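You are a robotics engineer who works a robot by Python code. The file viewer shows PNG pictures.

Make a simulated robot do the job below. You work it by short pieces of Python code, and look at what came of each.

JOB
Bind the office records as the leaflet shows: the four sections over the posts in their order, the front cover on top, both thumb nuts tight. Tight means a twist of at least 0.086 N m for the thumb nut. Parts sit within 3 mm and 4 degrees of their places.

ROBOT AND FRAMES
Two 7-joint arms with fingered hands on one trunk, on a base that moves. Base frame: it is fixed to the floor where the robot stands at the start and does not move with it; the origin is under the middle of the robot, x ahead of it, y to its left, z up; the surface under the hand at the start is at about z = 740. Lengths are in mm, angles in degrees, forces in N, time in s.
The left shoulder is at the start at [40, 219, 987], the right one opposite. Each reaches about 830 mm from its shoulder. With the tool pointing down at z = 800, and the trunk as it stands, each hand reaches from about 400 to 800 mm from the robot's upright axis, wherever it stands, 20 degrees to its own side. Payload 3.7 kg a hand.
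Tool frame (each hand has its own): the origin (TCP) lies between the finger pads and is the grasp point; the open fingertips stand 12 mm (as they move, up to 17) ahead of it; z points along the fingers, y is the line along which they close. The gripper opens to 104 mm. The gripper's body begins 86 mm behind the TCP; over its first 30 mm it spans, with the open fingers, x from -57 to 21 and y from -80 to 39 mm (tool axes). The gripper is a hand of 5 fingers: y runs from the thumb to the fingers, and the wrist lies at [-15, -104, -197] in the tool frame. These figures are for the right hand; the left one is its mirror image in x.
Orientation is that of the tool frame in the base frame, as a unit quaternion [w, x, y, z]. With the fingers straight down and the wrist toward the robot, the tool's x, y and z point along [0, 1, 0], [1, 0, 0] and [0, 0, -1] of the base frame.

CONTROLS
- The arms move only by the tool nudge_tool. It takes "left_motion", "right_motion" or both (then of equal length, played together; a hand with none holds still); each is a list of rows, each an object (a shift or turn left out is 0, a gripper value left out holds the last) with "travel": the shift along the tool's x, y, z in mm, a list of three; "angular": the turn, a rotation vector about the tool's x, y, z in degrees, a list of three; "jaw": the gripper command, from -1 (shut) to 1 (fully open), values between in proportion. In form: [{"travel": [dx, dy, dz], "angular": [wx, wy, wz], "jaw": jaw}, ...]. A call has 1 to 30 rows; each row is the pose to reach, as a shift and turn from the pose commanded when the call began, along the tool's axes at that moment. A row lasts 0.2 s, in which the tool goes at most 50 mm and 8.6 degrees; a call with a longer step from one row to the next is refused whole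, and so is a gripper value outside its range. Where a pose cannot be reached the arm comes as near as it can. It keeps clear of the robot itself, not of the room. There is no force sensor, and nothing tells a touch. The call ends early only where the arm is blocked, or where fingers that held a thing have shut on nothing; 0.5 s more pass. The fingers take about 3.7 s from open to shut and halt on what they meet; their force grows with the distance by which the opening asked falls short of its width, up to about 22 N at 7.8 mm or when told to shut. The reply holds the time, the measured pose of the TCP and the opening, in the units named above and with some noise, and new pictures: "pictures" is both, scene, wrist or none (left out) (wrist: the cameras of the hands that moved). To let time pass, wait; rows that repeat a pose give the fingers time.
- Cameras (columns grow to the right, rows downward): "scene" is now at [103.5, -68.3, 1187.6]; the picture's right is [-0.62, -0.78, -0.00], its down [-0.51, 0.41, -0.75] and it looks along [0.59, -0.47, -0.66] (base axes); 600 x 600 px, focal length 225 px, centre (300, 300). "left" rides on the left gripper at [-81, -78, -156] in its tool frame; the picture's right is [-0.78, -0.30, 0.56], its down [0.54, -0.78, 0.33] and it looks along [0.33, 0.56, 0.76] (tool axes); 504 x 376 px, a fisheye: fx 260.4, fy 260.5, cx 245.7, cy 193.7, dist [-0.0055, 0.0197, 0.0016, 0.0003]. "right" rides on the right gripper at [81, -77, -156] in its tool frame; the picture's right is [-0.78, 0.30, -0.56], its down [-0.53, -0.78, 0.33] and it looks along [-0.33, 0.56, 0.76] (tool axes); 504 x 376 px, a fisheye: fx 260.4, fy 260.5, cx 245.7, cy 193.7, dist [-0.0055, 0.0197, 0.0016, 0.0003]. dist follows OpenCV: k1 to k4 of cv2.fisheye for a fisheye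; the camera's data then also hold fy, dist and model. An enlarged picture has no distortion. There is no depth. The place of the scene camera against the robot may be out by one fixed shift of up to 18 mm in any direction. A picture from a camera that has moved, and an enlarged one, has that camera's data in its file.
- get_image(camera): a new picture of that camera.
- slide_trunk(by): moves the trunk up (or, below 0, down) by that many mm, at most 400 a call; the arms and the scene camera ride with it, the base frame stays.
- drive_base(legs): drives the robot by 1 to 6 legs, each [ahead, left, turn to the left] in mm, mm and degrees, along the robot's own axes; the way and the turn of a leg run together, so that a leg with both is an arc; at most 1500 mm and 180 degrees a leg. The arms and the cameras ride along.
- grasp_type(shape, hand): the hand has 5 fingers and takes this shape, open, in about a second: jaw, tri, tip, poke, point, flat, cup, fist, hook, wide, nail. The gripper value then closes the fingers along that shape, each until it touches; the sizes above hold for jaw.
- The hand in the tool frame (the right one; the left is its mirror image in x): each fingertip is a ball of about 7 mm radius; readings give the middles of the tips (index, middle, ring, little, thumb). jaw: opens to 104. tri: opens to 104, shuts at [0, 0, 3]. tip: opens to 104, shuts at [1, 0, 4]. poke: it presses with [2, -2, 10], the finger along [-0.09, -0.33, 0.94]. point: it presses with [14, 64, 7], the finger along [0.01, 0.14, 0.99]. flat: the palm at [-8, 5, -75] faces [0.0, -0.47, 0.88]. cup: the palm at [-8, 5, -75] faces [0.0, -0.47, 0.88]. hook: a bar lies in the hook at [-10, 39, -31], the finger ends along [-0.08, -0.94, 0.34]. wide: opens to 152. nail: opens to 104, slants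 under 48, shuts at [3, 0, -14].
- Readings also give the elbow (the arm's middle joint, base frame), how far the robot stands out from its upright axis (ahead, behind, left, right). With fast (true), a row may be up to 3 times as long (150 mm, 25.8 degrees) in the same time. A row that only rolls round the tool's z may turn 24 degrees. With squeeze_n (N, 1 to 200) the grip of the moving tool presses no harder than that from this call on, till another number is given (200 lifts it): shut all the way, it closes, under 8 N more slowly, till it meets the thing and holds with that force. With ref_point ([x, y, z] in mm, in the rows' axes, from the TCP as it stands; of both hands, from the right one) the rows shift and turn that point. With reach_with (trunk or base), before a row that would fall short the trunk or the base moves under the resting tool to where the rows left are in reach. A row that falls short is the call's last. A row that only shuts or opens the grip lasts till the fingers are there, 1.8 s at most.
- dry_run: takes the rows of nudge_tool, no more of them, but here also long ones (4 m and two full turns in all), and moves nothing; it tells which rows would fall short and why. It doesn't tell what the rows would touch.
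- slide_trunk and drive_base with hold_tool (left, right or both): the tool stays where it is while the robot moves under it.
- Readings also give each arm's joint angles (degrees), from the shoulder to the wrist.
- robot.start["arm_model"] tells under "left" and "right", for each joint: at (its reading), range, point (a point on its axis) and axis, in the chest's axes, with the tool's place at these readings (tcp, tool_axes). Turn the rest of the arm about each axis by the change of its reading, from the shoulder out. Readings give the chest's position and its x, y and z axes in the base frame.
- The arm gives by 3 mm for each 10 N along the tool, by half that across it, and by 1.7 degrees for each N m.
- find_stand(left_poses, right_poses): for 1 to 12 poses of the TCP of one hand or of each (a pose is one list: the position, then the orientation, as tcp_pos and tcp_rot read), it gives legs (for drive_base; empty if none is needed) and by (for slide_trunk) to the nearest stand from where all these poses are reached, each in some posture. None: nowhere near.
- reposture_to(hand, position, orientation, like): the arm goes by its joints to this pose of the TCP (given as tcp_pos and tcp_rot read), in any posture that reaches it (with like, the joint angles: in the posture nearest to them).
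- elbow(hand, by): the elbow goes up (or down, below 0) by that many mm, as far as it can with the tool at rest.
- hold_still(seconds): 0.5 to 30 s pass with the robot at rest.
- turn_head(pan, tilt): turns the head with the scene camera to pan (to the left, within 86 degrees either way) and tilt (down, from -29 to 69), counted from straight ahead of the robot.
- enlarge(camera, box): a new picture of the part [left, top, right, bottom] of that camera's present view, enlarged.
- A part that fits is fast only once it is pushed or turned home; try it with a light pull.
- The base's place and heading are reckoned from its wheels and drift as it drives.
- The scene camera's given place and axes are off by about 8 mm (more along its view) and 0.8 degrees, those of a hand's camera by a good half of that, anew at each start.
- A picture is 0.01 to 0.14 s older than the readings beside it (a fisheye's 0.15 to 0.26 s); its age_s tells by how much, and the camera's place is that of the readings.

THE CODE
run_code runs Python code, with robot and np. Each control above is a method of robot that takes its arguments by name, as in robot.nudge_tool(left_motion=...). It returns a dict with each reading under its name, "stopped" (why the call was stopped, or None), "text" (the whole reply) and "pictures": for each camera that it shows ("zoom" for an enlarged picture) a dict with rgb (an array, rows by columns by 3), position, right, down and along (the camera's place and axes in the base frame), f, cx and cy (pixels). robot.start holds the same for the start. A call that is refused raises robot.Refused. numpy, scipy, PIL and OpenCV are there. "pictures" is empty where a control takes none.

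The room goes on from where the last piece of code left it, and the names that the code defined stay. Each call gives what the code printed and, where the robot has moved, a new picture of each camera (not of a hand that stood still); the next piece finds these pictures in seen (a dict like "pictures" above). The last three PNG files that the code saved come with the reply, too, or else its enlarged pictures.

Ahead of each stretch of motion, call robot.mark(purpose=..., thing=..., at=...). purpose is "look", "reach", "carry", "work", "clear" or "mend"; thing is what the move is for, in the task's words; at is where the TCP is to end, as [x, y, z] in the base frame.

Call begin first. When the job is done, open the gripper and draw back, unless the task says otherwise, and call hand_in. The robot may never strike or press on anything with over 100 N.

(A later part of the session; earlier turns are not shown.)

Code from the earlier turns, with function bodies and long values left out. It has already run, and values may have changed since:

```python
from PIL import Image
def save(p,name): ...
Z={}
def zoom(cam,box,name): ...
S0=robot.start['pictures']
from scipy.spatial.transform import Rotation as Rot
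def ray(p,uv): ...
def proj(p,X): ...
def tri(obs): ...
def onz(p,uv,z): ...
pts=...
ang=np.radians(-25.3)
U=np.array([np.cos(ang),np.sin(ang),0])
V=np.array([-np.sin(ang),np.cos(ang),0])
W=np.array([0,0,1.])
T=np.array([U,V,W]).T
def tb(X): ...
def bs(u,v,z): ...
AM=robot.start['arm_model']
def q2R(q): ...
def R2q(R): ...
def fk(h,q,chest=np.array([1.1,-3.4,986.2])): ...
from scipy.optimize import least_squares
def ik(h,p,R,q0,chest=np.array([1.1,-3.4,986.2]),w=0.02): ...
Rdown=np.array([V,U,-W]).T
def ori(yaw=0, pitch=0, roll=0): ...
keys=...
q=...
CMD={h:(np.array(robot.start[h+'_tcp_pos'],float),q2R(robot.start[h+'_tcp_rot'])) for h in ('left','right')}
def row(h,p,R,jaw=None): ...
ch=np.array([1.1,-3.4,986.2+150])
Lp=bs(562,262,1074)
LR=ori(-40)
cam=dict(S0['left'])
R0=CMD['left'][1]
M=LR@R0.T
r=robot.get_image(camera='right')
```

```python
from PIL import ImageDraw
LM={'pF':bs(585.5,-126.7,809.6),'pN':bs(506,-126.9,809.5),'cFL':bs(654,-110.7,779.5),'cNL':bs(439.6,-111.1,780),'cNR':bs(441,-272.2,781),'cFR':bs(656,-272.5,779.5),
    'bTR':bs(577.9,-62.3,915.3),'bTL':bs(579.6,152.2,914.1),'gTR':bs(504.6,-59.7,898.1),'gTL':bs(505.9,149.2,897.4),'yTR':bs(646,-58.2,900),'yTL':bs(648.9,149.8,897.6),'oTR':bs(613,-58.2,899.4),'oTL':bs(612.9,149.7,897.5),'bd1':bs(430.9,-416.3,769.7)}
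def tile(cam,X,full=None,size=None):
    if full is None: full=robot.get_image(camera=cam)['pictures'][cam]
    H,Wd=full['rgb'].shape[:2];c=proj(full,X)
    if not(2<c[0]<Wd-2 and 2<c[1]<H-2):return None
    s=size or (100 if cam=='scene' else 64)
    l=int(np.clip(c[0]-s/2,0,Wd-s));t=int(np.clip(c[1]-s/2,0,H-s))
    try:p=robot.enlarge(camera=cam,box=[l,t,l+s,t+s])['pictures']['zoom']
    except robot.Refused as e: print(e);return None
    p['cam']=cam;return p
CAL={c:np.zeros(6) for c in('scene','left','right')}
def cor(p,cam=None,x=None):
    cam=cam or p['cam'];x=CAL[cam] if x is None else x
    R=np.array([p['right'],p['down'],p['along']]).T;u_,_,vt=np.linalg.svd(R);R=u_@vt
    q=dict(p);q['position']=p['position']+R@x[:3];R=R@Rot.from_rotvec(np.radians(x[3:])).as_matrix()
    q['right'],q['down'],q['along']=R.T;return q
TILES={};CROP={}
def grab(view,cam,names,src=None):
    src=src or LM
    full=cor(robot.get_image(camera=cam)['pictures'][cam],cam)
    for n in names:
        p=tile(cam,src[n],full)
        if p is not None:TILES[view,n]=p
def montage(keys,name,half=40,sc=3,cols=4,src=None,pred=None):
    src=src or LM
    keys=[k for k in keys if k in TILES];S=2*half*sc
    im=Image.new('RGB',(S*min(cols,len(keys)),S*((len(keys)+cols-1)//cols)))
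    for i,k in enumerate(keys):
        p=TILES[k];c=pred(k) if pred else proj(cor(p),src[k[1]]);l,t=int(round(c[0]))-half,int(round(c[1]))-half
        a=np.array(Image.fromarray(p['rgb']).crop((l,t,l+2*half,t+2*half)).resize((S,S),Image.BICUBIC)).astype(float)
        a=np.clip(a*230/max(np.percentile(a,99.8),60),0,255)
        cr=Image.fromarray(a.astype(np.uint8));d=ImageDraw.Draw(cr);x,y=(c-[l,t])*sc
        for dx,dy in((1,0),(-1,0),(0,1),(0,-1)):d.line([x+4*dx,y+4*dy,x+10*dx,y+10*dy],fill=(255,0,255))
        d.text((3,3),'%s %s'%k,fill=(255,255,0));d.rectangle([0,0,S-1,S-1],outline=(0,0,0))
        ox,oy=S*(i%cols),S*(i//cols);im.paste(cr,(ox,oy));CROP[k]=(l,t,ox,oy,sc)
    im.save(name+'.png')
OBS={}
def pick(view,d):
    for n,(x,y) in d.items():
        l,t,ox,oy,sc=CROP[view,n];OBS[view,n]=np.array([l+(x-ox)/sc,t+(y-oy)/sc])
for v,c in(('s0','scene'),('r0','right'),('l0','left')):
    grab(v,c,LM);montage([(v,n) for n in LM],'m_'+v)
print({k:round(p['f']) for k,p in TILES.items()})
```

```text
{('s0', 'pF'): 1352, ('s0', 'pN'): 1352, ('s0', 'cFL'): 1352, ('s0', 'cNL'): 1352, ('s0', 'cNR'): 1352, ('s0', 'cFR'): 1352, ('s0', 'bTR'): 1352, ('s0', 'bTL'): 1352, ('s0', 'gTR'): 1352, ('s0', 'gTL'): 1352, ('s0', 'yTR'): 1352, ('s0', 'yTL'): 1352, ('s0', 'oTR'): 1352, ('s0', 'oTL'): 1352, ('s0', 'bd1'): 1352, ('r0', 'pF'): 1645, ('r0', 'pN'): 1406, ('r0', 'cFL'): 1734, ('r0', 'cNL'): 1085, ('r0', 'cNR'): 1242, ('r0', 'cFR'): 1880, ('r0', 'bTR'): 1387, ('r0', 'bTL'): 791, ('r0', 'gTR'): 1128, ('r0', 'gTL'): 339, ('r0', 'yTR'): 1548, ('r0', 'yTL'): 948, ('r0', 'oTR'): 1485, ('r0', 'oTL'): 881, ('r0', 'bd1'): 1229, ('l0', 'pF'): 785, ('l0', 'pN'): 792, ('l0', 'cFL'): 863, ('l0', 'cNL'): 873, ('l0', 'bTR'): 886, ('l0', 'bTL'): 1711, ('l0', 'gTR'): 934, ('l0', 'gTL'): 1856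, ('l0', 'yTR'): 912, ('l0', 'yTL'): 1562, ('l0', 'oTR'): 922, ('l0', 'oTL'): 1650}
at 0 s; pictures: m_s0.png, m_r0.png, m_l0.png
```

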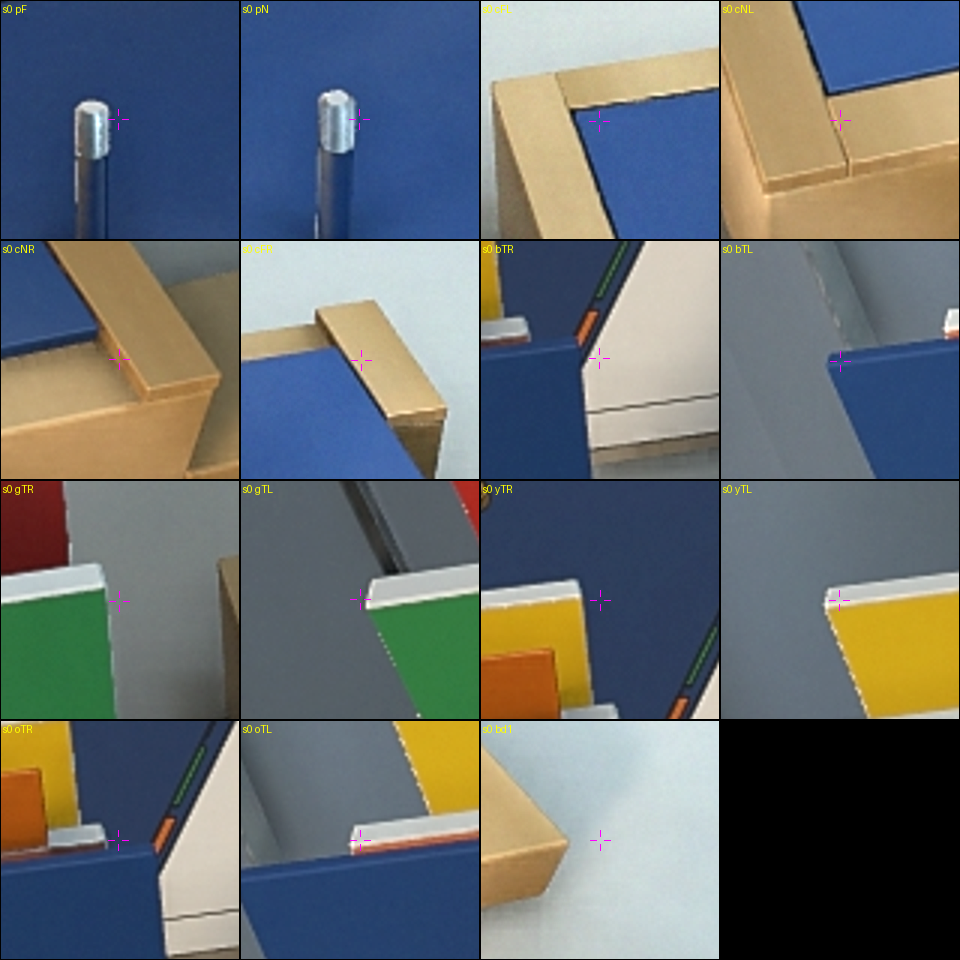

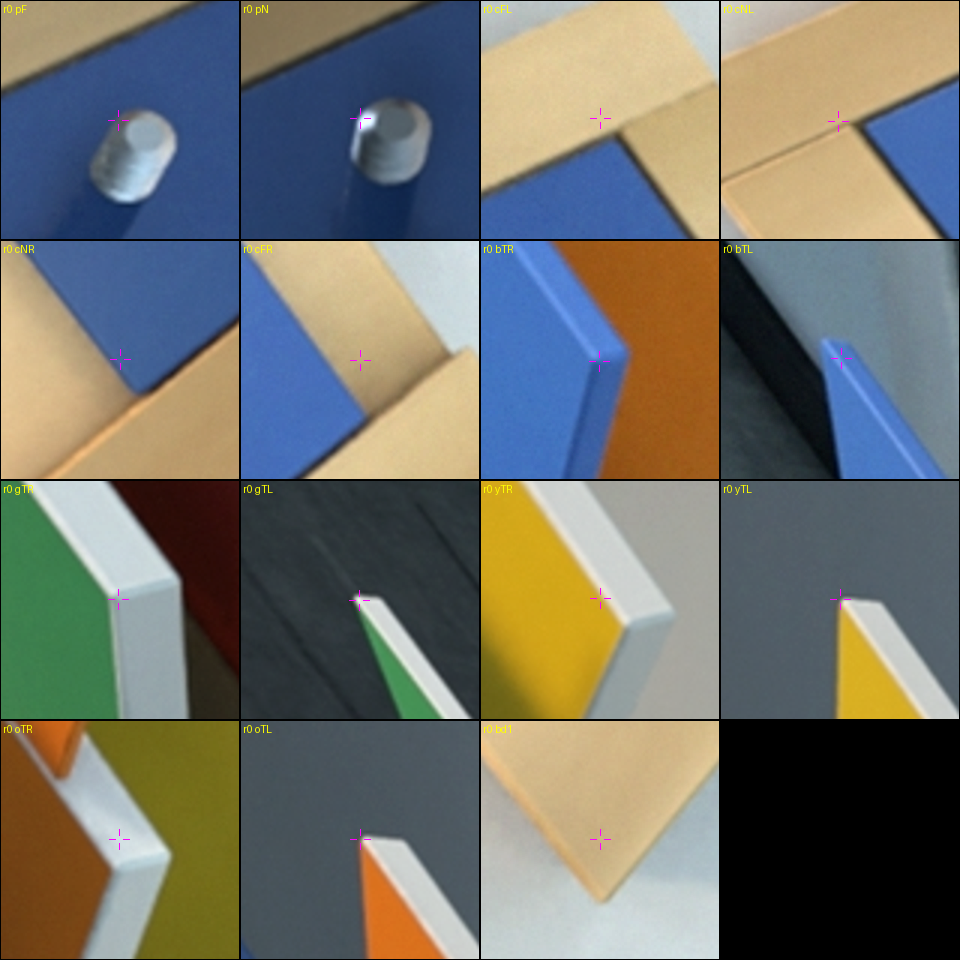

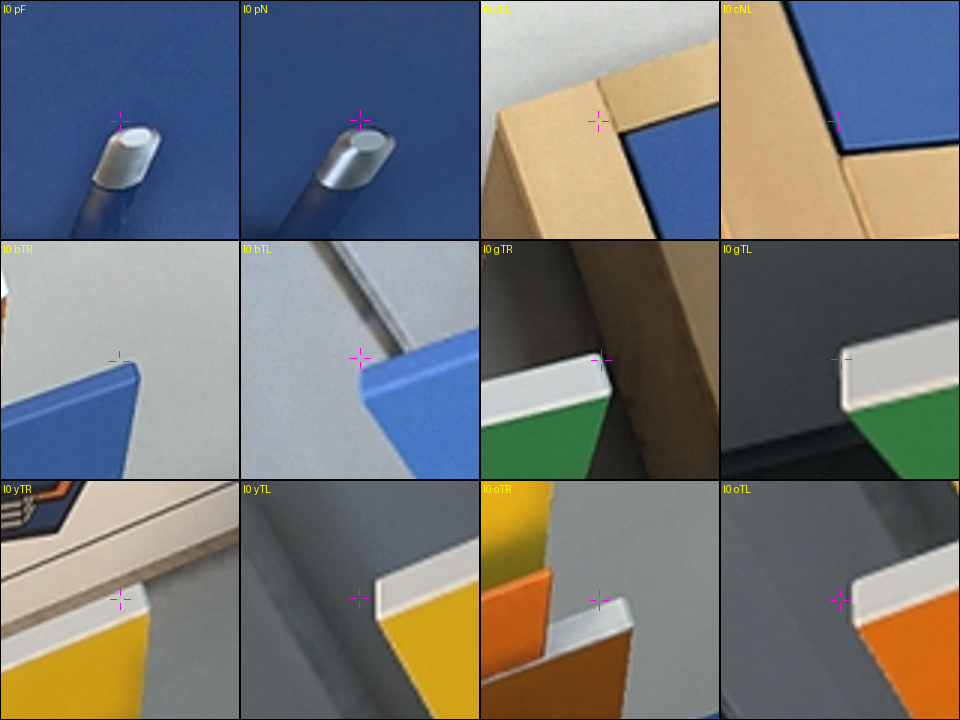

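```python
pick('s0',dict(pF=(92,106),pN=(336,96),cFL=(574,112),cNL=(829,92),cNR=(98,327),cFR=(337,348),bTR=(579,347),bTL=(828,365),gTR=(105,586),gTL=(365,609),yTR=(582,596),yTL=(825,611),oTR=(107,842),oTL=(349,846),bd1=(569,842)))
pick('r0',dict(pF=(143,133),pN=(395,127),cFL=(615,138),cNL=(863,125),cNR=(138,395),cFR=(368,417),bTR=(596,361),bTL=(820,339),gTR=(109,596),gTL=(354,597),yTR=(625,628),yTL=(840,598),oTR=(114,871),oTL=(360,836),bd1=(602,903)))
pick('l0',dict(pF=(137,136),pN=(367,141),cFL=(622,134),cNL=(843,150),bTR=(140,377),bTL=(360,396),gTR=(612,393),gTL=(843,412),yTR=(150,611),yTL=(377,622),oTR=(633,626),oTL=(855,628)))
def show(r,hands=('right',)):
    global LAST;LAST=r
    print('t',r['time'],'stopped',r['stopped'],'chest',r['chest position'])
    for h in hands:
        p=np.array(r[h+'_tcp_pos']);R=q2R(r[h+'_tcp_rot'])
        print(h,'tb',tb(p),'err',tb(p-CMD[h][0]),'rot err',np.round(np.degrees(Rot.from_matrix(CMD[h][1].T@R).as_rotvec()),2),'w',r[h+'_grip_width'],'q',r[h+'_joint angles'],'elbow',tb(r[h+'_elbow']))
        print('  tips',r[h+'_fingertips'])
robot.mark(purpose='reach',thing='orange section',at=[float(x) for x in bs(615,46,880)])
r=robot.slide_trunk(by=150,hold_tool='both');show(r,('left','right'));print(r['text'])
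grab('s1','scene',LM);montage([('s1',n) for n in LM],'m')
```

```text
t 2.7 stopped None chest [0.8, -1.8, 1134.9]
left tb [ 336.3  132.8 1064.4] err [ 1.4 -1.2 -1.2] rot err [0.1 0.1 0. ] w 103.5 q [119.7, 14.8, -89.1, 120.8, 83.5, -92.7, 105.8] elbow [ 162.5  387.4 1291. ]
  tips [[-5.5, 58.3, 2.6], [10.8, 59.3, 4.1], [27.0, 59.6, -0.2], [42.8, 57.6, -19.4], [-0.4, -59.4, 2.2]]
right tb [ 526.6 -267.6 1041.3] err [ 0.3  0.  -2. ] rot err [0.2 0.2 0. ] w 103.7 q [59.0, 108.8, -45.7, 116.7, 96.6, -62.5, 14.2] elbow [ 197.5 -485.6 1191.6]
  tips [[6.1, 57.2, 3.0], [-10.0, 58.8, 3.8], [-28.1, 59.0, -0.1], [-43.0, 57.4, -19.3], [-0.4, -59.6, 2.1]]
time: 2.7
left_tcp_pos: [360.8, -23.7, 1064.4]
left_tcp_rot: [-0.001, 0.706, 0.708, 0.0]
left_grip_width: 103.5
left_shape: jaw
left_fingertips: [[-5.5, 58.3, 2.6], [10.8, 59.3, 4.1], [27.0, 59.6, -0.2], [42.8, 57.6, -19.4], [-0.4, -59.4, 2.2]]
left_joint angles: [119.7, 14.8, -89.1, 120.8, 83.5, -92.7, 105.8]
left_elbow: [312.5, 280.8, 1291.0]
right_tcp_pos: [361.7, -467.0, 1041.3]
right_tcp_rot: [-0.002, 0.706, 0.708, 0.0]
right_grip_width: 103.7
right_shape: jaw
right_fingertips: [[6.1, 57.2, 3.0], [-10.0, 58.8, 3.8], [-28.1, 59.0, -0.1], [-43.0, 57.4, -19.3], [-0.4, -59.6, 2.1]]
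right_joint angles: [59.0, 108.8, -45.7, 116.7, 96.6, -62.5, 14.2]
right_elbow: [-29.0, -523.4, 1191.6]
trunk travel left (down, up): [-374.0, 97.0]
robot x, y, heading: [-0.5, 2.3, -0.1]
stands out: [438.0, 362.0, 337.0, 591.0]
chest position: [0.8, -1.8, 1134.9]
chest axes: [[1.0, 0.0, -0.0007], [0.0, 1.0, 0.0021], [0.0007, -0.0021, 1.0]]
head pan, tilt: [-38.4, 40.9]
at 3 s; pictures: scene, m.png
```

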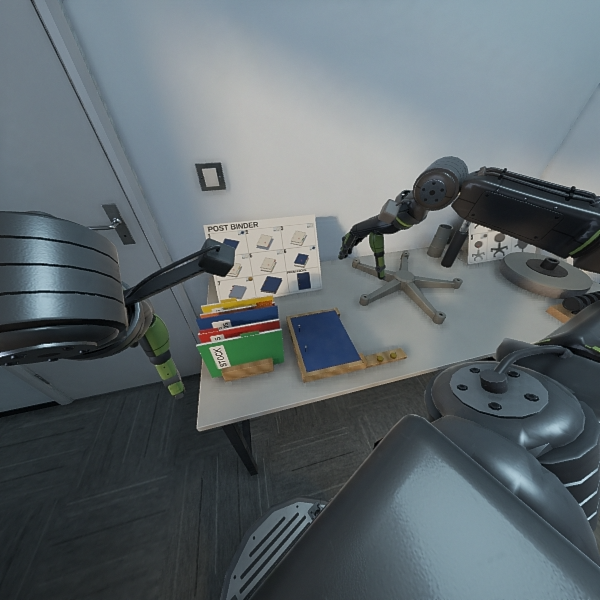

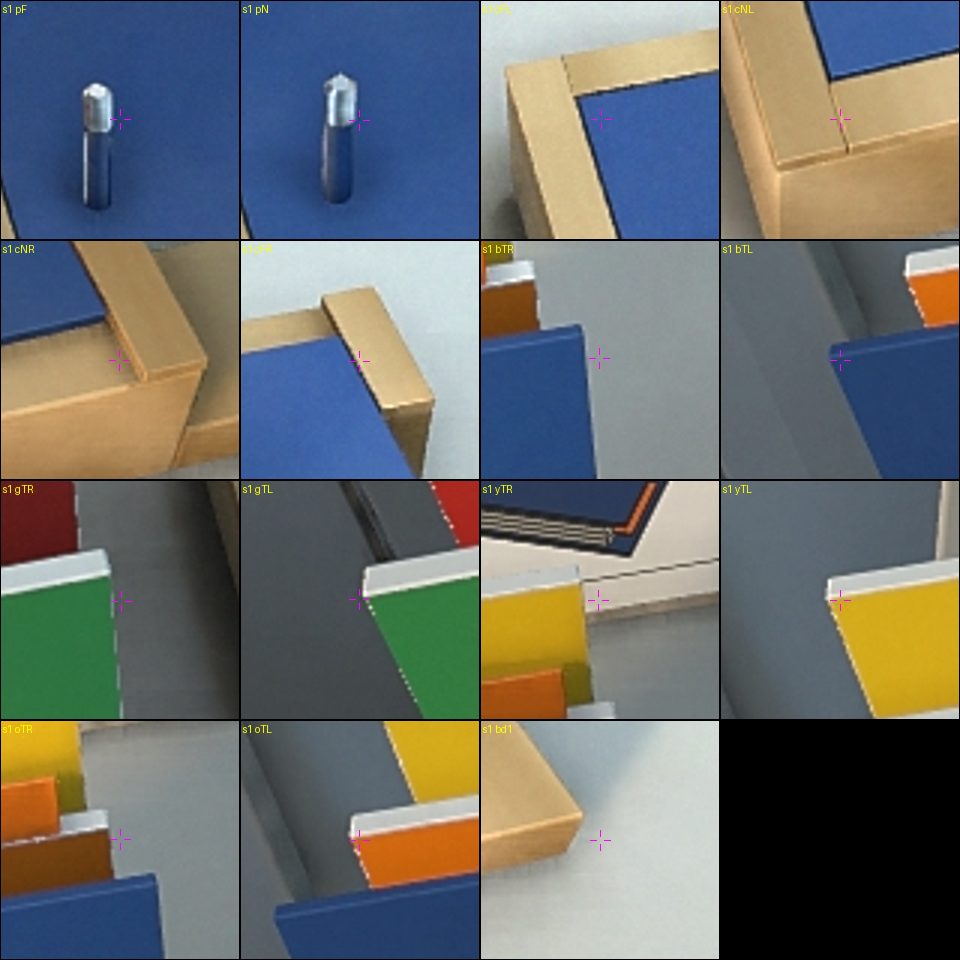

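```python
pick('s1',dict(pF=(96,90),pN=(340,81),cFL=(581,98),cNL=(833,78),cNR=(106,314),cFR=(338,336),bTR=(582,332),bTL=(830,355),gTR=(110,573),gTL=(363,599),yTR=(583,583),yTL=(827,600),oTR=(110,829),oTL=(349,838),bd1=(582,815)))
from scipy.interpolate import PchipInterpolator
JAW={'left':1.,'right':1.}
def jw(w):return float(np.clip(2*w/104-1,-1,1))
def sync(r,hands=('left','right')):
    for h in hands:CMD[h]=(np.array(r[h+'_tcp_pos'],float),q2R(r[h+'_tcp_rot']))
def path(h,wps,step=30,astep=6.5,n=None,ease=True):
    P=[CMD[h][0]]+[np.array(w[0],float) for w in wps];Rs=[CMD[h][1]]+[w[1] for w in wps]
    d=[max(np.linalg.norm(P[i+1]-P[i])/step,np.degrees(Rot.from_matrix(Rs[i].T@Rs[i+1]).magnitude())/astep,1e-3) for i in range(len(wps))]
    s=np.r_[0,np.cumsum(d)];n=n or max(1,int(np.ceil(s[-1]*(1.15 if ease else 1))))
    Q=[Rot.from_matrix(R).as_quat() for R in Rs]
    for i in range(1,len(Q)):
        if Q[i]@Q[i-1]<0:Q[i]=-Q[i]
    fp=PchipInterpolator(s,np.array(P));fq=PchipInterpolator(s,np.array(Q))
    while True:
        t=np.arange(1,n+1)/n
        if ease and n>3:
            vv=np.minimum(1,np.minimum(np.arange(1,n+1),np.arange(n,0,-1))/2.5);t=np.cumsum(vv)/vv.sum()
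        out=[(fp(x*s[-1]),Rot.from_quat(fq(x*s[-1])).as_matrix()) for x in t]
        al=[CMD[h]]+out
        if all(np.linalg.norm(al[i+1][0]-al[i][0])<49 and np.degrees(Rot.from_matrix(al[i][1].T@al[i+1][1]).magnitude())<max(8.5,astep*1.25) for i in range(n)):return out
        n+=1
def play(right=None,left=None,jaw=None,**kw):
    n=len(right or left);r=None
    for a in range(0,n,30):
        args=dict(kw)
        for h,L in(('right',right),('left',left)):
            if L:args[h+'_motion']=[row(h,p,R,(None if h=='left' or jaw is None else (jaw[a+i] if isinstance(jaw,list) else jaw))) for i,(p,R) in enumerate(L[a:a+30])]
        r=robot.nudge_tool(**args)
        for h,L in(('right',right),('left',left)):
            if L:CMD[h]=L[a:a+30][-1]
        if r['stopped']:
            print('STOPPED',r['text']);show(r);sync(r);raise RuntimeError('stopped')
    show(r,[h for h,L in(('right',right),('left',left)) if L]);return r
sync(LAST)
pl=path('left',[(bs(562,277,1074),ori(-40))],n=15);pl+=[pl[-1]]*3
pr=path('right',[(bs(585,-70,1010),ori(8)),(bs(615,46,955),ori())],n=len(pl))
print(len(pl),len(pr))
print(robot.dry_run(left_motion=[row('left',*x) for x in pl],right_motion=[row('right',*x) for x in pr])['text'])
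```

```text
18 18
every row is in reach
left fingertips at the last pose, as now bent (base frame): [[644.0, -44.0, 1074.0], [660.0, -37.0, 1073.0], [676.0, -31.0, 1077.0], [688.0, -22.0, 1096.0], [601.0, 65.0, 1074.0]]
right fingertips at the last pose, as now bent (base frame): [[631.0, -239.0, 955.0], [624.0, -255.0, 954.0], [617.0, -271.0, 958.0], [609.0, -283.0, 977.0], [522.0, -195.0, 955.0]]
at 3 s; pictures: scene
```

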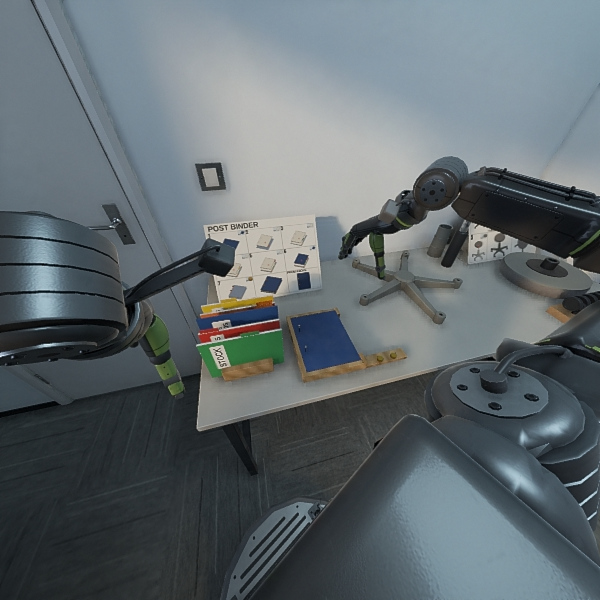

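```python
r=play(right=pr,left=pl,jaw=jw(18))
for v,c in(('s2','scene'),('r2','right'),('l2','left')):
    grab(v,c,LM);montage([(v,n) for n in LM],'m_'+v)
```

```text
t 7.4 stopped None chest [3.2, -0.4, 1136.2]
right tb [613.8  47.2 957.5] err [-1.2  1.2  2.5] rot err [-0.4  0.   0.1] w 17.8 q [67.6, 35.8, -54.5, 97.9, 36.2, -101.5, 66.7] elbow [ 431.1 -229.  1047.8]
  tips [[7.0, 15.6, 4.0], [-10.9, 15.6, 4.1], [-26.8, 16.1, -0.1], [-42.9, 19.4, -12.7], [-0.2, -17.6, 3.0]]
left tb [ 560.6  276.9 1077.2] err [-1.4 -0.1  3.2] rot err [-0.3 -0.2  0.2] w 103.5 q [99.2, 11.1, -77.1, 46.1, 104.6, -74.0, -29.7] elbow [ 203.4  387.2 1188.5]
  tips [[-5.5, 58.3, 2.6], [10.8, 59.3, 4.1], [27.0, 59.6, -0.2], [42.8, 57.6, -19.4], [-0.4, -59.4, 2.2]]
at 7 s; pictures: scene, right, left, m_s2.png, m_r2.png, m_l2.png
```

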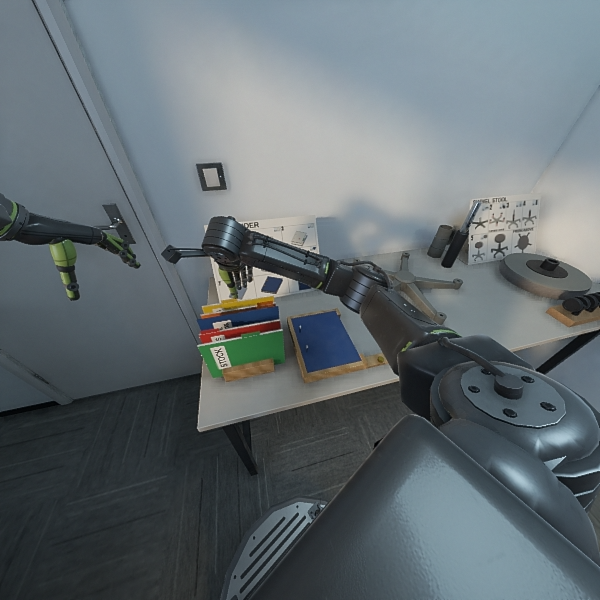

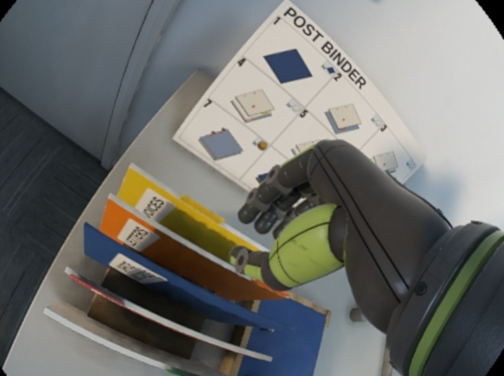

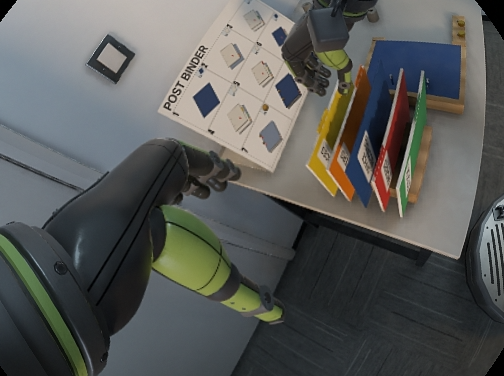

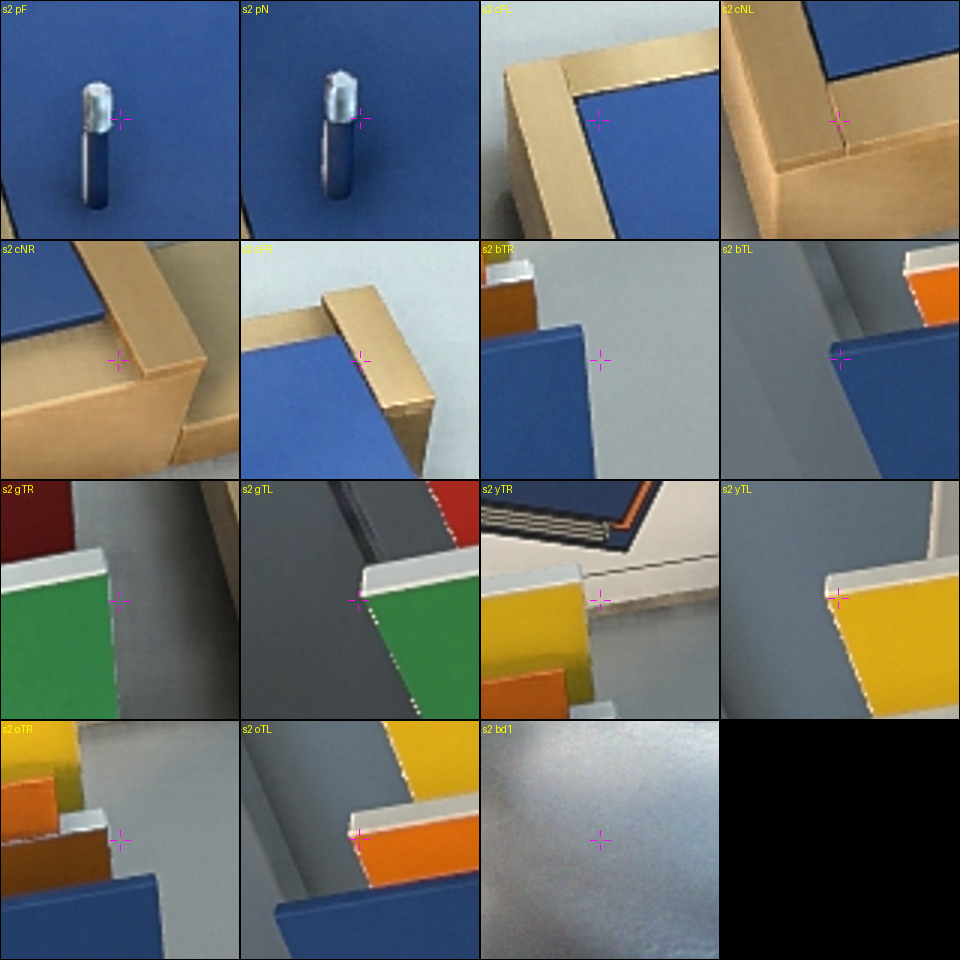

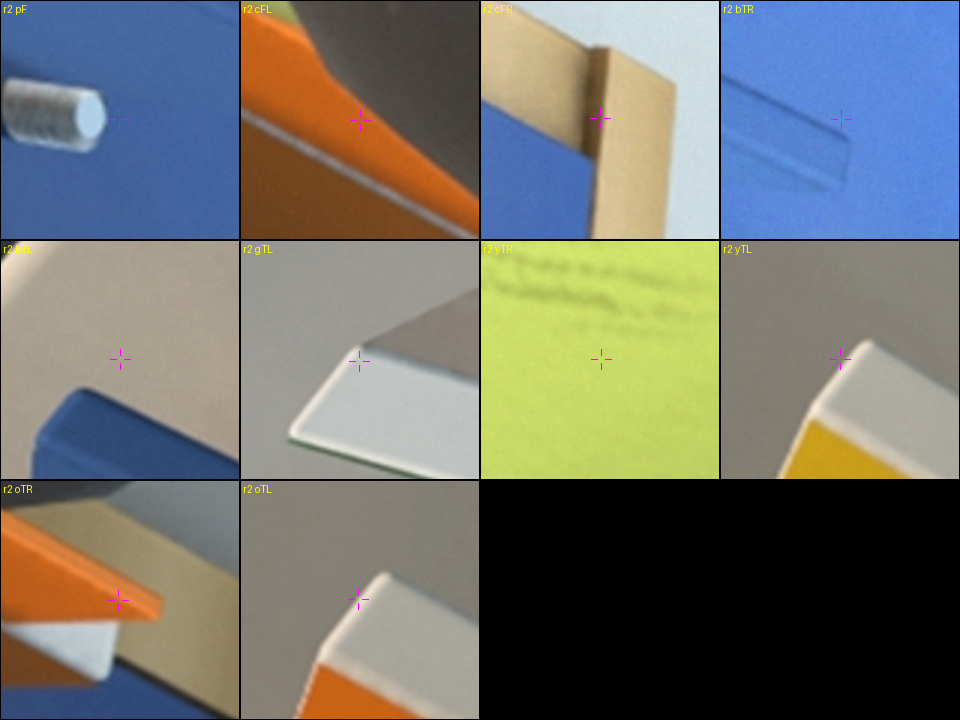

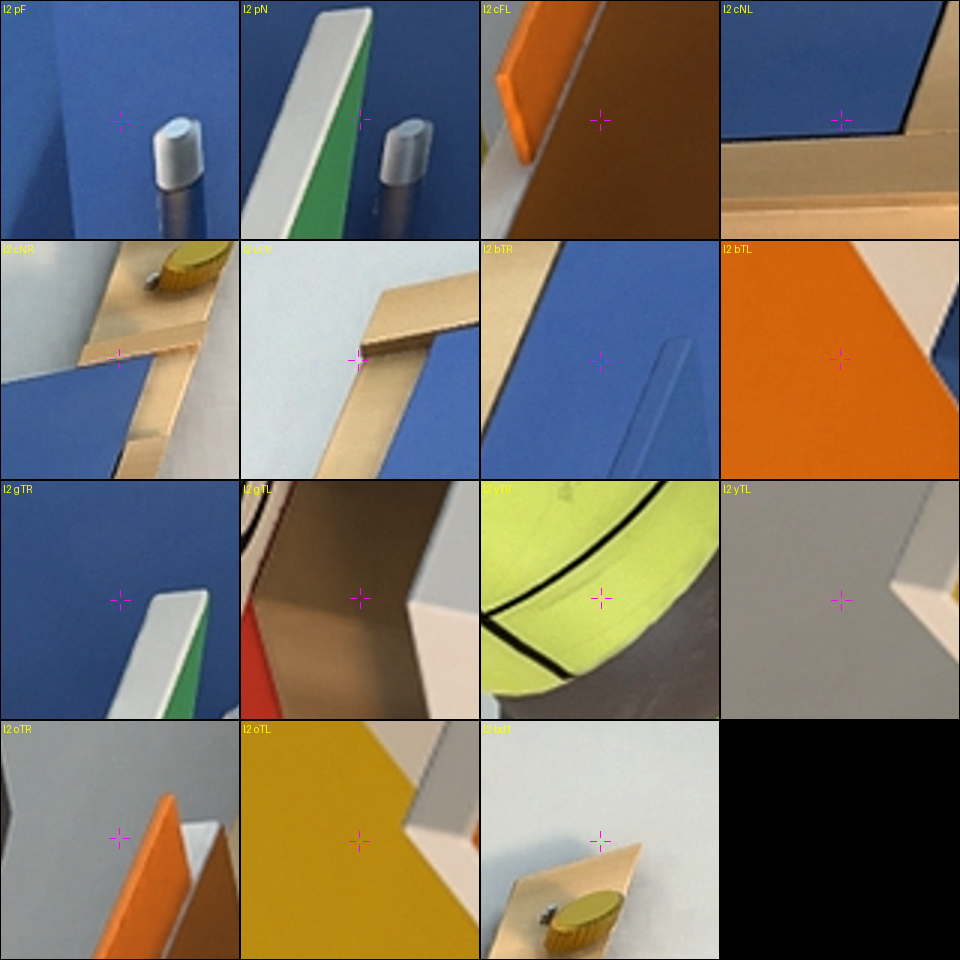

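```python
pick('s2',dict(pF=(97,88),pN=(340,78),cFL=(579,99),cNL=(831,77),cNR=(105,311),cFR=(338,334),bTR=(583,332),bTL=(830,354),gTR=(107,571),gTL=(361,599),yTR=(584,582),yTL=(825,598),oTR=(108,828),oTL=(348,837)))
pick('r2',dict(pF=(91,118),cFR=(592,160),bTR=(840,194),bTL=(33,445),gTL=(287,436),yTL=(808,416),oTR=(107,684),oTL=(317,660)))
pick('l2',dict(pF=(178,128),pN=(412,129),cNL=(900,133),cNR=(153,354),cFR=(436,334),bTR=(692,337),gTR=(209,590),oTR=(221,821),bd1=(643,843)))
CAMOF={'s':'scene','r':'right','l':'left'}
VC={}
def corv(k,cal=None,vc=None):
    p=TILES[k];cal=cal or CAL;vc=VC if vc is None else vc
    return cor(p,p['cam'],cal[p['cam']]+vc.get(k[0],np.zeros(6)))
def angres(p,uv,X):
    o,d=ray(p,uv);e=X-o;L=np.linalg.norm(e);a=np.cross(d,p['down']);a/=np.linalg.norm(a);b=np.cross(d,a)
    return np.array([e@a,e@b])/L
HM={}   # landmarks with a prior: name->(pos,sigma)
def BA(verbose=True):
    views=sorted({k[0] for k in OBS});names=sorted({k[1] for k in OBS if k[1] in LM});cams=['scene','left','right']
    ks=[k for k in OBS if k[1] in LM]
    x0=np.r_[np.concatenate([CAL[c] for c in cams]),np.concatenate([VC.get(v,np.zeros(6)) for v in views]),np.concatenate([LM[n] for n in names])]
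    vi=np.array([views.index(k[0]) for k in ks]);ci=np.array([cams.index(TILES[k]['cam']) for k in ks]);ni=np.array([names.index(k[1]) for k in ks])
    base=[cor(TILES[k],None,np.zeros(6)) for k in ks]
    R0=np.array([np.array([p['right'],p['down'],p['along']]).T for p in base]);P0=np.array([p['position'] for p in base])
    D=np.array([R0[i].T@ray(base[i],OBS[k])[1] for i,k in enumerate(ks)])
    A=np.cross(D,[0,1,0]);A/=np.linalg.norm(A,axis=1)[:,None];B=np.cross(D,A)
    def un(x):return x[:18].reshape(3,6),x[18:18+6*len(views)].reshape(-1,6),x[18+6*len(views):].reshape(-1,3)
    def rs(x):
        c,v,l=un(x);y=c[ci]+v[vi];e=np.einsum('nji,nj->ni',R0,l[ni]-P0)-y[:,:3];e=Rot.from_rotvec(np.radians(y[:,3:])).inv().apply(e);L=np.linalg.norm(e,axis=1)
        return np.c_[(e*A).sum(1)/L,(e*B).sum(1)/L],L
    def f(x):
        c,v,l=un(x)
        return np.r_[rs(x)[0].ravel()/0.0005,(c/np.array([[12,12,15,.8,.8,.8],[3,3,4,.45,.45,.45],[3,3,4,.45,.45,.45]])).ravel(),(v/np.array([.3,.3,.3,.08,.08,.08])).ravel(),np.array([(l[names.index(n)]-HM[n][0])/HM[n][1] for n in HM if n in names]).ravel()]
    s=least_squares(f,x0,loss='soft_l1',f_scale=2.);c,v,l=un(s.x)
    sd=np.sqrt(np.diag(np.linalg.pinv(s.jac.T@s.jac)));cs,vs,ls=un(sd)
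    for i,k in enumerate(cams):CAL[k]=c[i].copy()
    for i,k in enumerate(views):VC[k]=v[i].copy()
    for i,k in enumerate(names):LM[k]=l[i].copy()
    r,L=rs(s.x);e=np.linalg.norm(r,axis=1)*L
    with np.printoptions(precision=2):
        print('cost',s.cost,'rms mm',np.sqrt((e**2).mean()),'worst',[(ks[i],round(e[i],2)) for i in np.argsort(-e)[:4]])
        for i,k in enumerate(cams):print(k,c[i],cs[i])
        if verbose:
            for k in views:print(k,VC[k])
        for i,k in enumerate(names):
            if verbose or k in('pF','pN'):print(k,tb(LM[k]),ls[i])
BA()
montage([('l2',n) for n in('bTL','gTL','yTL','oTL')],'m',half=60,sc=2)
def toolpt(r,x,h='right'):return np.array(r[h+'_tcp_pos'])+q2R(r[h+'_tcp_rot'])@np.array(x)
def tipview(cam,name,size=None,extra=[]):
    p=tile(cam,toolpt(LAST,[0,0,-5]),cor(robot.get_image(camera=cam)['pictures'][cam],cam),size);q=cor(p);im=Image.fromarray(p['rgb']);d=ImageDraw.Draw(im)
    for t in LAST['right_fingertips']:
        X=toolpt(LAST,t);e=X-q['position'];e/=np.linalg.norm(e);a=np.cross(e,W);a/=np.linalg.norm(a);b=np.cross(e,a)
        for th in np.arange(0,6.28,.35):c=proj(q,X+7*(a*np.cos(th)+b*np.sin(th)));d.point([c[0],c[1]],fill=(255,0,255))
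    for X in extra:c=proj(q,X);d.ellipse([c[0]-2,c[1]-2,c[0]+2,c[1]+2],outline=(0,255,255))
    im.save(name+'.png');Z[name]=q
tipview('left','tl',110);tipview('right','tr',130)
```

```text
cost 20.592634747966372 rms mm 0.1850882608899067 worst [(('s2', 'cFL'), np.float64(0.44)), (('s1', 'cFL'), np.float64(0.43)), (('l2', 'cNR'), np.float64(0.37)), (('s2', 'bTL'), np.float64(0.35))]
scene [ -5.75   5.19 -11.98  -0.17   0.73   0.69] [1.47 2.15 1.99 0.13 0.11 0.12]
left [ 0.22  0.55 -1.48 -0.37 -0.46 -0.24] [1.62 1.2  2.16 0.12 0.11 0.13]
right [-2.57 -0.21 -2.07  0.1  -0.13 -0.27] [1.57 1.19 2.04 0.12 0.12 0.12]
l0 [ 0.05 -0.   -0.01  0.01  0.01  0.  ]
l2 [-0.04  0.01 -0.   -0.03 -0.02 -0.01]
r0 [-0.01 -0.02 -0.05  0.05 -0.03 -0.01]
r2 [-0.01  0.01  0.04 -0.05  0.03  0.01]
s0 [ 0.03 -0.03 -0.01  0.02 -0.01 -0.01]
s1 [-0.04 -0.01 -0.03 -0.01  0.   -0.01]
s2 [ 0.01  0.04  0.04 -0.02  0.01  0.02]
bTL [572.46 155.23 916.08] [0.86 0.82 2.62]
bTR [573.16 -59.84 916.06] [0.76 0.76 2.61]
bd1 [ 426.29 -425.75  753.94] [1.28 1.31 2.86]
cFL [ 651.83 -108.81  776.15] [0.97 0.83 2.78]
cFR [ 652.64 -273.9   775.56] [0.99 0.98 2.83]
cNL [ 437.06 -109.3   775.16] [0.99 1.   2.66]
cNR [ 437.82 -274.5   774.84] [1.09 1.09 2.74]
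gTL [499.6  152.27 897.44] [0.92 0.89 2.59]
gTR [500.05 -56.93 897.98] [0.83 0.82 2.6 ]
oTL [607.22 152.44 898.01] [0.86 0.81 2.64]
oTR [607.79 -56.82 898.03] [0.75 0.75 2.63]
pF [ 584.35 -124.68  805.64] [0.86 0.84 2.7 ]
pN [ 504.89 -125.05  805.04] [0.91 0.91 2.67]
yTL [643.18 152.53 897.84] [0.87 0.8  2.67]
yTR [643.48 -56.78 898.13] [0.8  0.73 2.66]
at 7 s; pictures: m.png, tl.png, tr.png
```

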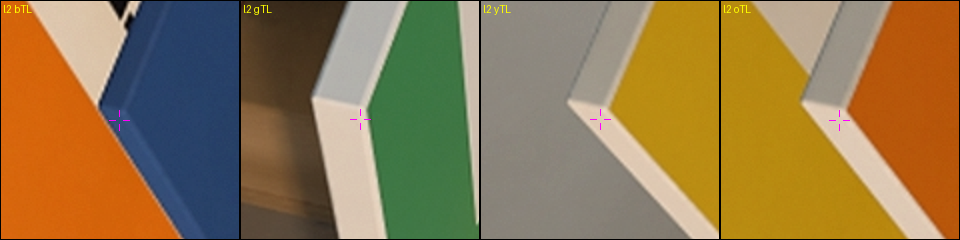

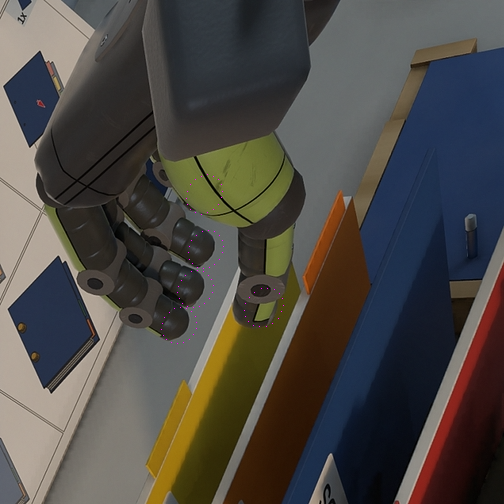

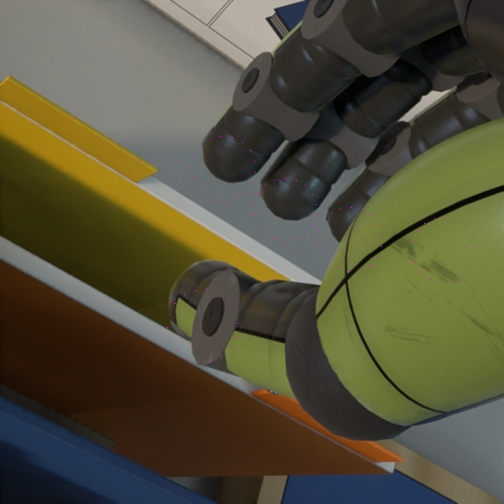

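```python
pick('l2',dict(bTL=(126,109),gTL=(367,105),yTL=(610,106),oTL=(848,108)))
BA()
for c,s in(('left',80),('right',110),('scene',50)):tipview(c,'t_'+c,s)
```

```text
cost 27.63465408550855 rms mm 0.21277355899347195 worst [(('l2', 'cFR'), np.float64(0.62)), (('s2', 'cFL'), np.float64(0.45)), (('s1', 'cFL'), np.float64(0.44)), (('l2', 'cNL'), np.float64(0.43))]
scene [ -3.83   5.09 -12.39  -0.19   0.67   0.65] [1.33 2.16 2.02 0.13 0.11 0.12]
left [ 1.17  0.94 -2.99 -0.39 -0.51 -0.31] [1.6  1.18 2.14 0.11 0.11 0.13]
right [-1.61  1.25 -2.34  0.16 -0.22 -0.34] [1.55 1.11 2.07 0.12 0.12 0.12]
l0 [ 0.17  0.03  0.14 -0.02  0.02  0.03]
l2 [-0.15 -0.02 -0.16  0.   -0.03 -0.04]
r0 [-0.02 -0.03 -0.1   0.06 -0.03  0.  ]
r2 [ 0.    0.04  0.08 -0.05  0.02 -0.01]
s0 [ 0.03 -0.03 -0.04  0.02 -0.01 -0.  ]
s1 [-0.04 -0.01 -0.02 -0.    0.01 -0.01]
s2 [ 0.01  0.05  0.05 -0.02  0.01  0.02]
bTL [571.26 153.98 916.47] [0.7  0.78 2.64]
bTR [572.48 -61.   916.19] [0.7  0.7  2.64]
bd1 [ 426.   -427.12  754.17] [1.25 1.26 2.88]
cFL [ 651.04 -109.82  776.37] [0.91 0.8  2.8 ]
cFR [ 652.34 -274.99  775.5 ] [0.97 0.94 2.85]
cNL [ 436.32 -110.6   775.28] [0.93 0.95 2.69]
cNR [ 437.31 -275.86  775.  ] [1.05 1.03 2.76]
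gTL [498.41 150.81 898.02] [0.79 0.83 2.62]
gTR [499.31 -58.15 898.09] [0.77 0.76 2.63]
oTL [605.91 151.21 898.52] [0.69 0.77 2.66]
oTR [607.11 -57.91 898.13] [0.69 0.7  2.66]
pF [ 583.74 -125.8   805.7 ] [0.81 0.79 2.72]
pN [ 504.22 -126.28  805.13] [0.86 0.86 2.69]
yTL [641.78 151.33 898.41] [0.68 0.77 2.68]
yTR [642.71 -57.85 898.32] [0.73 0.69 2.69]
at 7 s; pictures: t_left.png, t_right.png, t_scene.png
```

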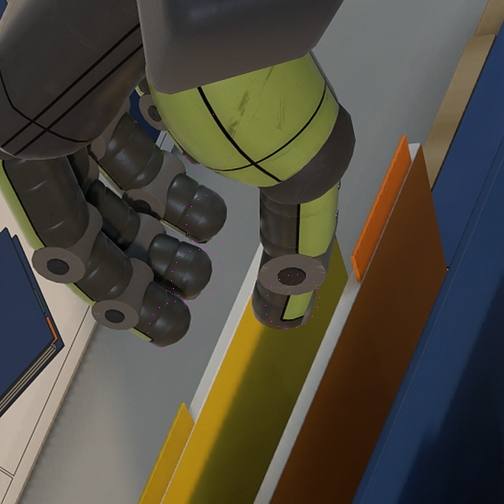

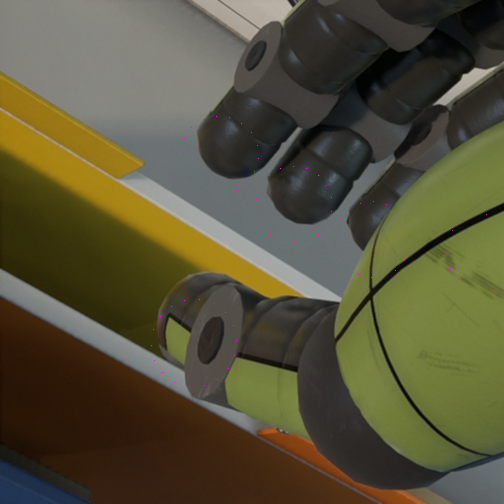

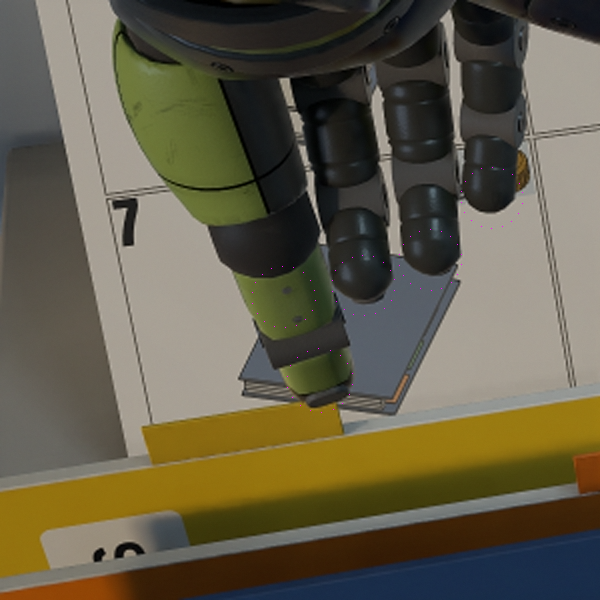

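```python
def intool(X,r=None):
    r=r or LAST;return q2R(r['right_tcp_rot']).T@(X-np.array(r['right_tcp_pos']))
for n,o in dict(index=[('t_left',(165,320)),('t_right',(234,144))],middle=[('t_left',(188,274)),('t_right',(303,190)),('t_scene',(359,272))],thumb=[('t_left',(283,302)),('t_right',(197,312)),('t_scene',(320,378))],iDIP=[('t_left',(114,317)),('t_right',(257,54))],tIP=[('t_left',(291,277)),('t_right',(211,340))]).items():
    X,e=tri(o);print(n,intool(X),e)
def on_plane(p,uv,P0,N):
    if isinstance(p,str):p=Z[p]
    o,d=ray(p,uv);return o+d*((P0-o)@N)/(d@N)
Rt=q2R(LAST['right_tcp_rot'])
for n,uv,x in [('PIP',(58,267),16),('PIP back',(33,265),16),('DIP back',(92,315),14),('tIP back',(325,273),12),('tIP front',(259,275),12),('tMCP back',(355,140),8)]:
    print(n,intool(on_plane('t_left',uv,toolpt(LAST,[x,0,0]),Rt[:,0])))
# thickness
for k,a,b in[(('l2','gTL'),(312,96),(367,105)),(('l2','oTL'),(800,102),(848,108)),(('l2','bTL'),(98,104),(126,109))]:
    l,t,ox,oy,sc=CROP[k];z=LM[k[1]][2]
    print(k,*[tb(onz(corv(k),(l+(x-ox)/sc,t+(y-oy)/sc),z)) for x,y in(a,b)])
for n in ('s_rack','s_tray','s_nuts'):Z[n+'c']=cor(Z[n],'scene')
for n in ('r_rack','r_slots','r_nuts','r_tray'):Z[n+'c']=cor(Z[n],'right')
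for n in ('l_rack','l_tray'):Z[n+'c']=cor(Z[n],'left')
for k in('green BR','green BL','red TR','red TL','nut1','nut2','peg2','tray nearleft bot','post far base'):
    X,e=tri([(a+'c',b) for a,b in pts[k]]);print(k,tb(X),e)
for n,o in dict(rackTopR=[('s_rackc',(475,424)),('l_rackc',(292,398)),('r_slotsc',(122,340))],rackBotR=[('s_rackc',(481,478)),('l_rackc',(291,416)),('r_slotsc',(129,373))],rackTopL=[('s_rackc',(194,477)),('l_rackc',(110,428))]).items():
    X,e=tri(o);print(n,tb(X),e)
```

```text
index [ 5.9 18.1  2.1] [0. 0.]
middle [-10.3  17.7   1.9] [0.5 0.3 0.3]
thumb [ -0.2 -13.5   4.7] [1.3 1.5 0.8]
iDIP [ 14.1  27.2 -10.6] [0.7 0.7]
tIP [  6.1 -23.3 -14.5] [0.5 0.5]
PIP [ 16.   34.2 -34.2]
PIP back [ 16.   41.9 -35.5]
DIP back [ 14.   33.7 -11. ]
tIP back [ 12.  -36.6 -22.9]
tIP front [ 12.  -19.6 -23. ]
tMCP back [  8.  -49.5 -59.8]
('l2', 'gTL') [503.4 150.8 898. ] [498.4 150.6 898. ]
('l2', 'oTL') [610.9 151.6 898.5] [605.8 151.1 898.5]
('l2', 'bTL') [574.  154.2 916.5] [571.3 154.1 916.5]
green BR [498.8 -56.5 753.9] [1.9 2.8 1.1]
green BL [497.7 150.6 752.2] [0.3 0.3]
red TR [537.1 -57.7 898.6] [0.9 0.8 0.1]
red TL [536.1 151.  897. ] [1.  1.8 1. ]
nut1 [ 434.7 -338.6  764.5] [0.5 0.5]
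nut2 [ 434.6 -382.4  765.5] [0.4 0.4]
peg2 [ 445.7 -398.2  758.2] [0.1 0.1]
tray nearleft bot [ 427.4 -100.   739.6] [0.3 0.3]
post far base [ 586.6 -126.5  773.3] [0.3 0.7 0.7]
rackTopR [483.6 -23.7 786.9] [0.5 0.5 0.8]
rackBotR [483.3 -23.6 745.2] [1.1 1.6 1. ]
rackTopL [480.2 114.9 790.4] [0.4 0.4]
at 7 s; pictures: none, as the robot has not moved
```

```python
sync(LAST)
g=bs(608.7,46.5,888)
robot.mark(purpose='reach',thing='orange section',at=[float(x) for x in g])
pr=path('right',[(bs(608.7,46.5,925),ori()),(g,ori())],step=10)
r=play(right=pr,jaw=jw(13))
for c,s in(('left',80),('right',110),('scene',60)):tipview(c,'t_'+c,s)
```

```text
t 9.7 stopped None chest [2.5, -0.4, 1136.5]
right tb [608.6  46.  888.8] err [-0.1 -0.5  0.8] rot err [0.  0.2 0. ] w 13.2 q [59.7, 36.6, -56.5, 98.1, 31.3, -95.0, 69.5] elbow [ 415.4 -240.8 1012.2]
  tips [[5.9, 12.8, 3.6], [-10.8, 11.9, 4.4], [-26.6, 13.4, -0.3], [-43.8, 16.1, -12.1], [1.0, -14.7, 3.2]]
at 10 s; pictures: scene, right, t_left.png, t_right.png, t_scene.png
```

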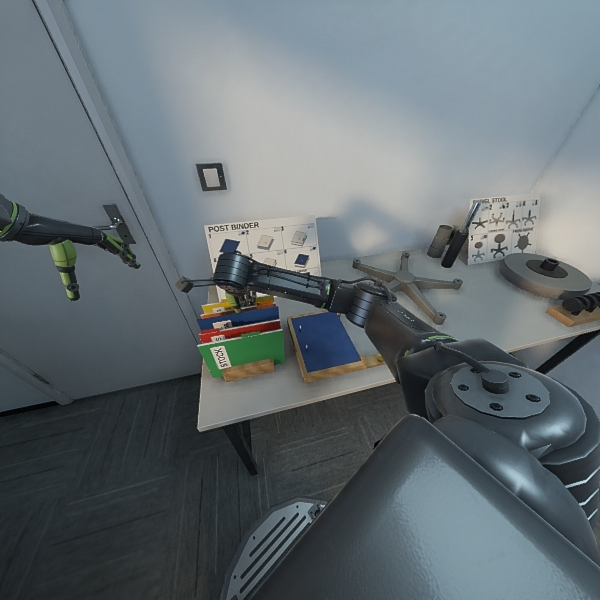

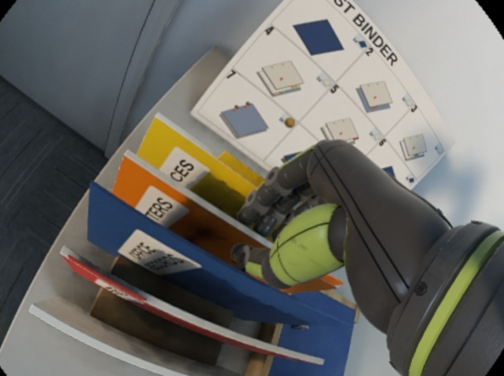

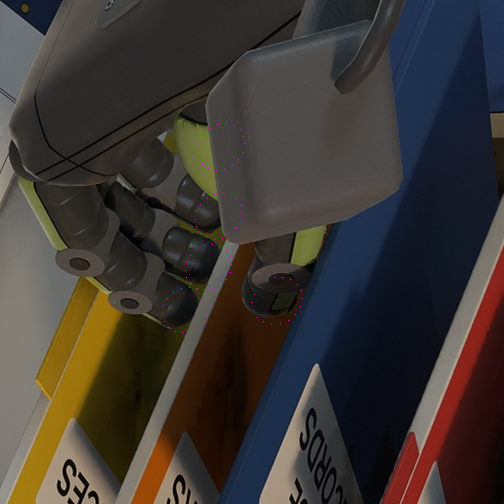

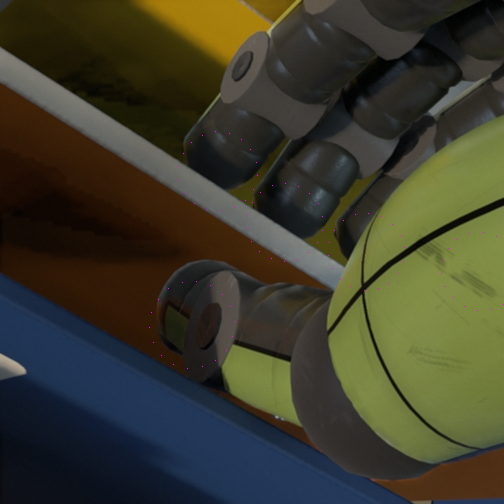

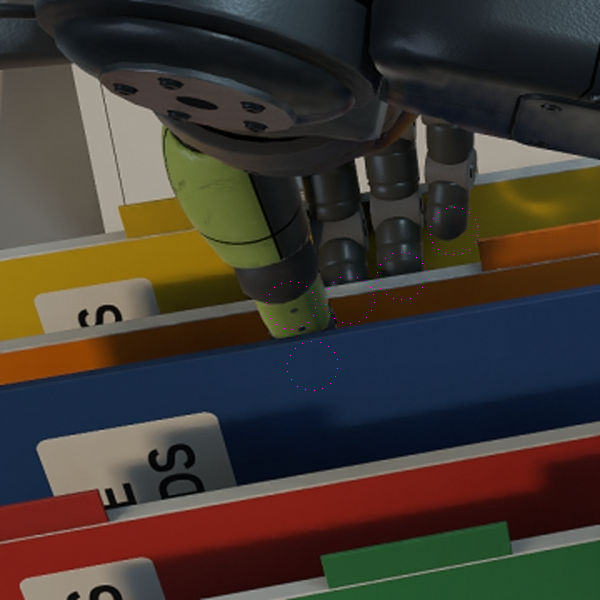

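```python
for v,c in(('s3','scene'),('r3','right'),('l3','left')):grab(v,c,['bTL','yTL','oTL','gTL','pF','cFR','oTR','bTR'])
montage([(v,n) for v in('s3','r3','l3') for n in['bTL','yTL','oTL','gTL']]+[('r3',n) for n in['pF','cFR','oTR','bTR']],'m')
```

```text
at 10 s; pictures: m.png
```

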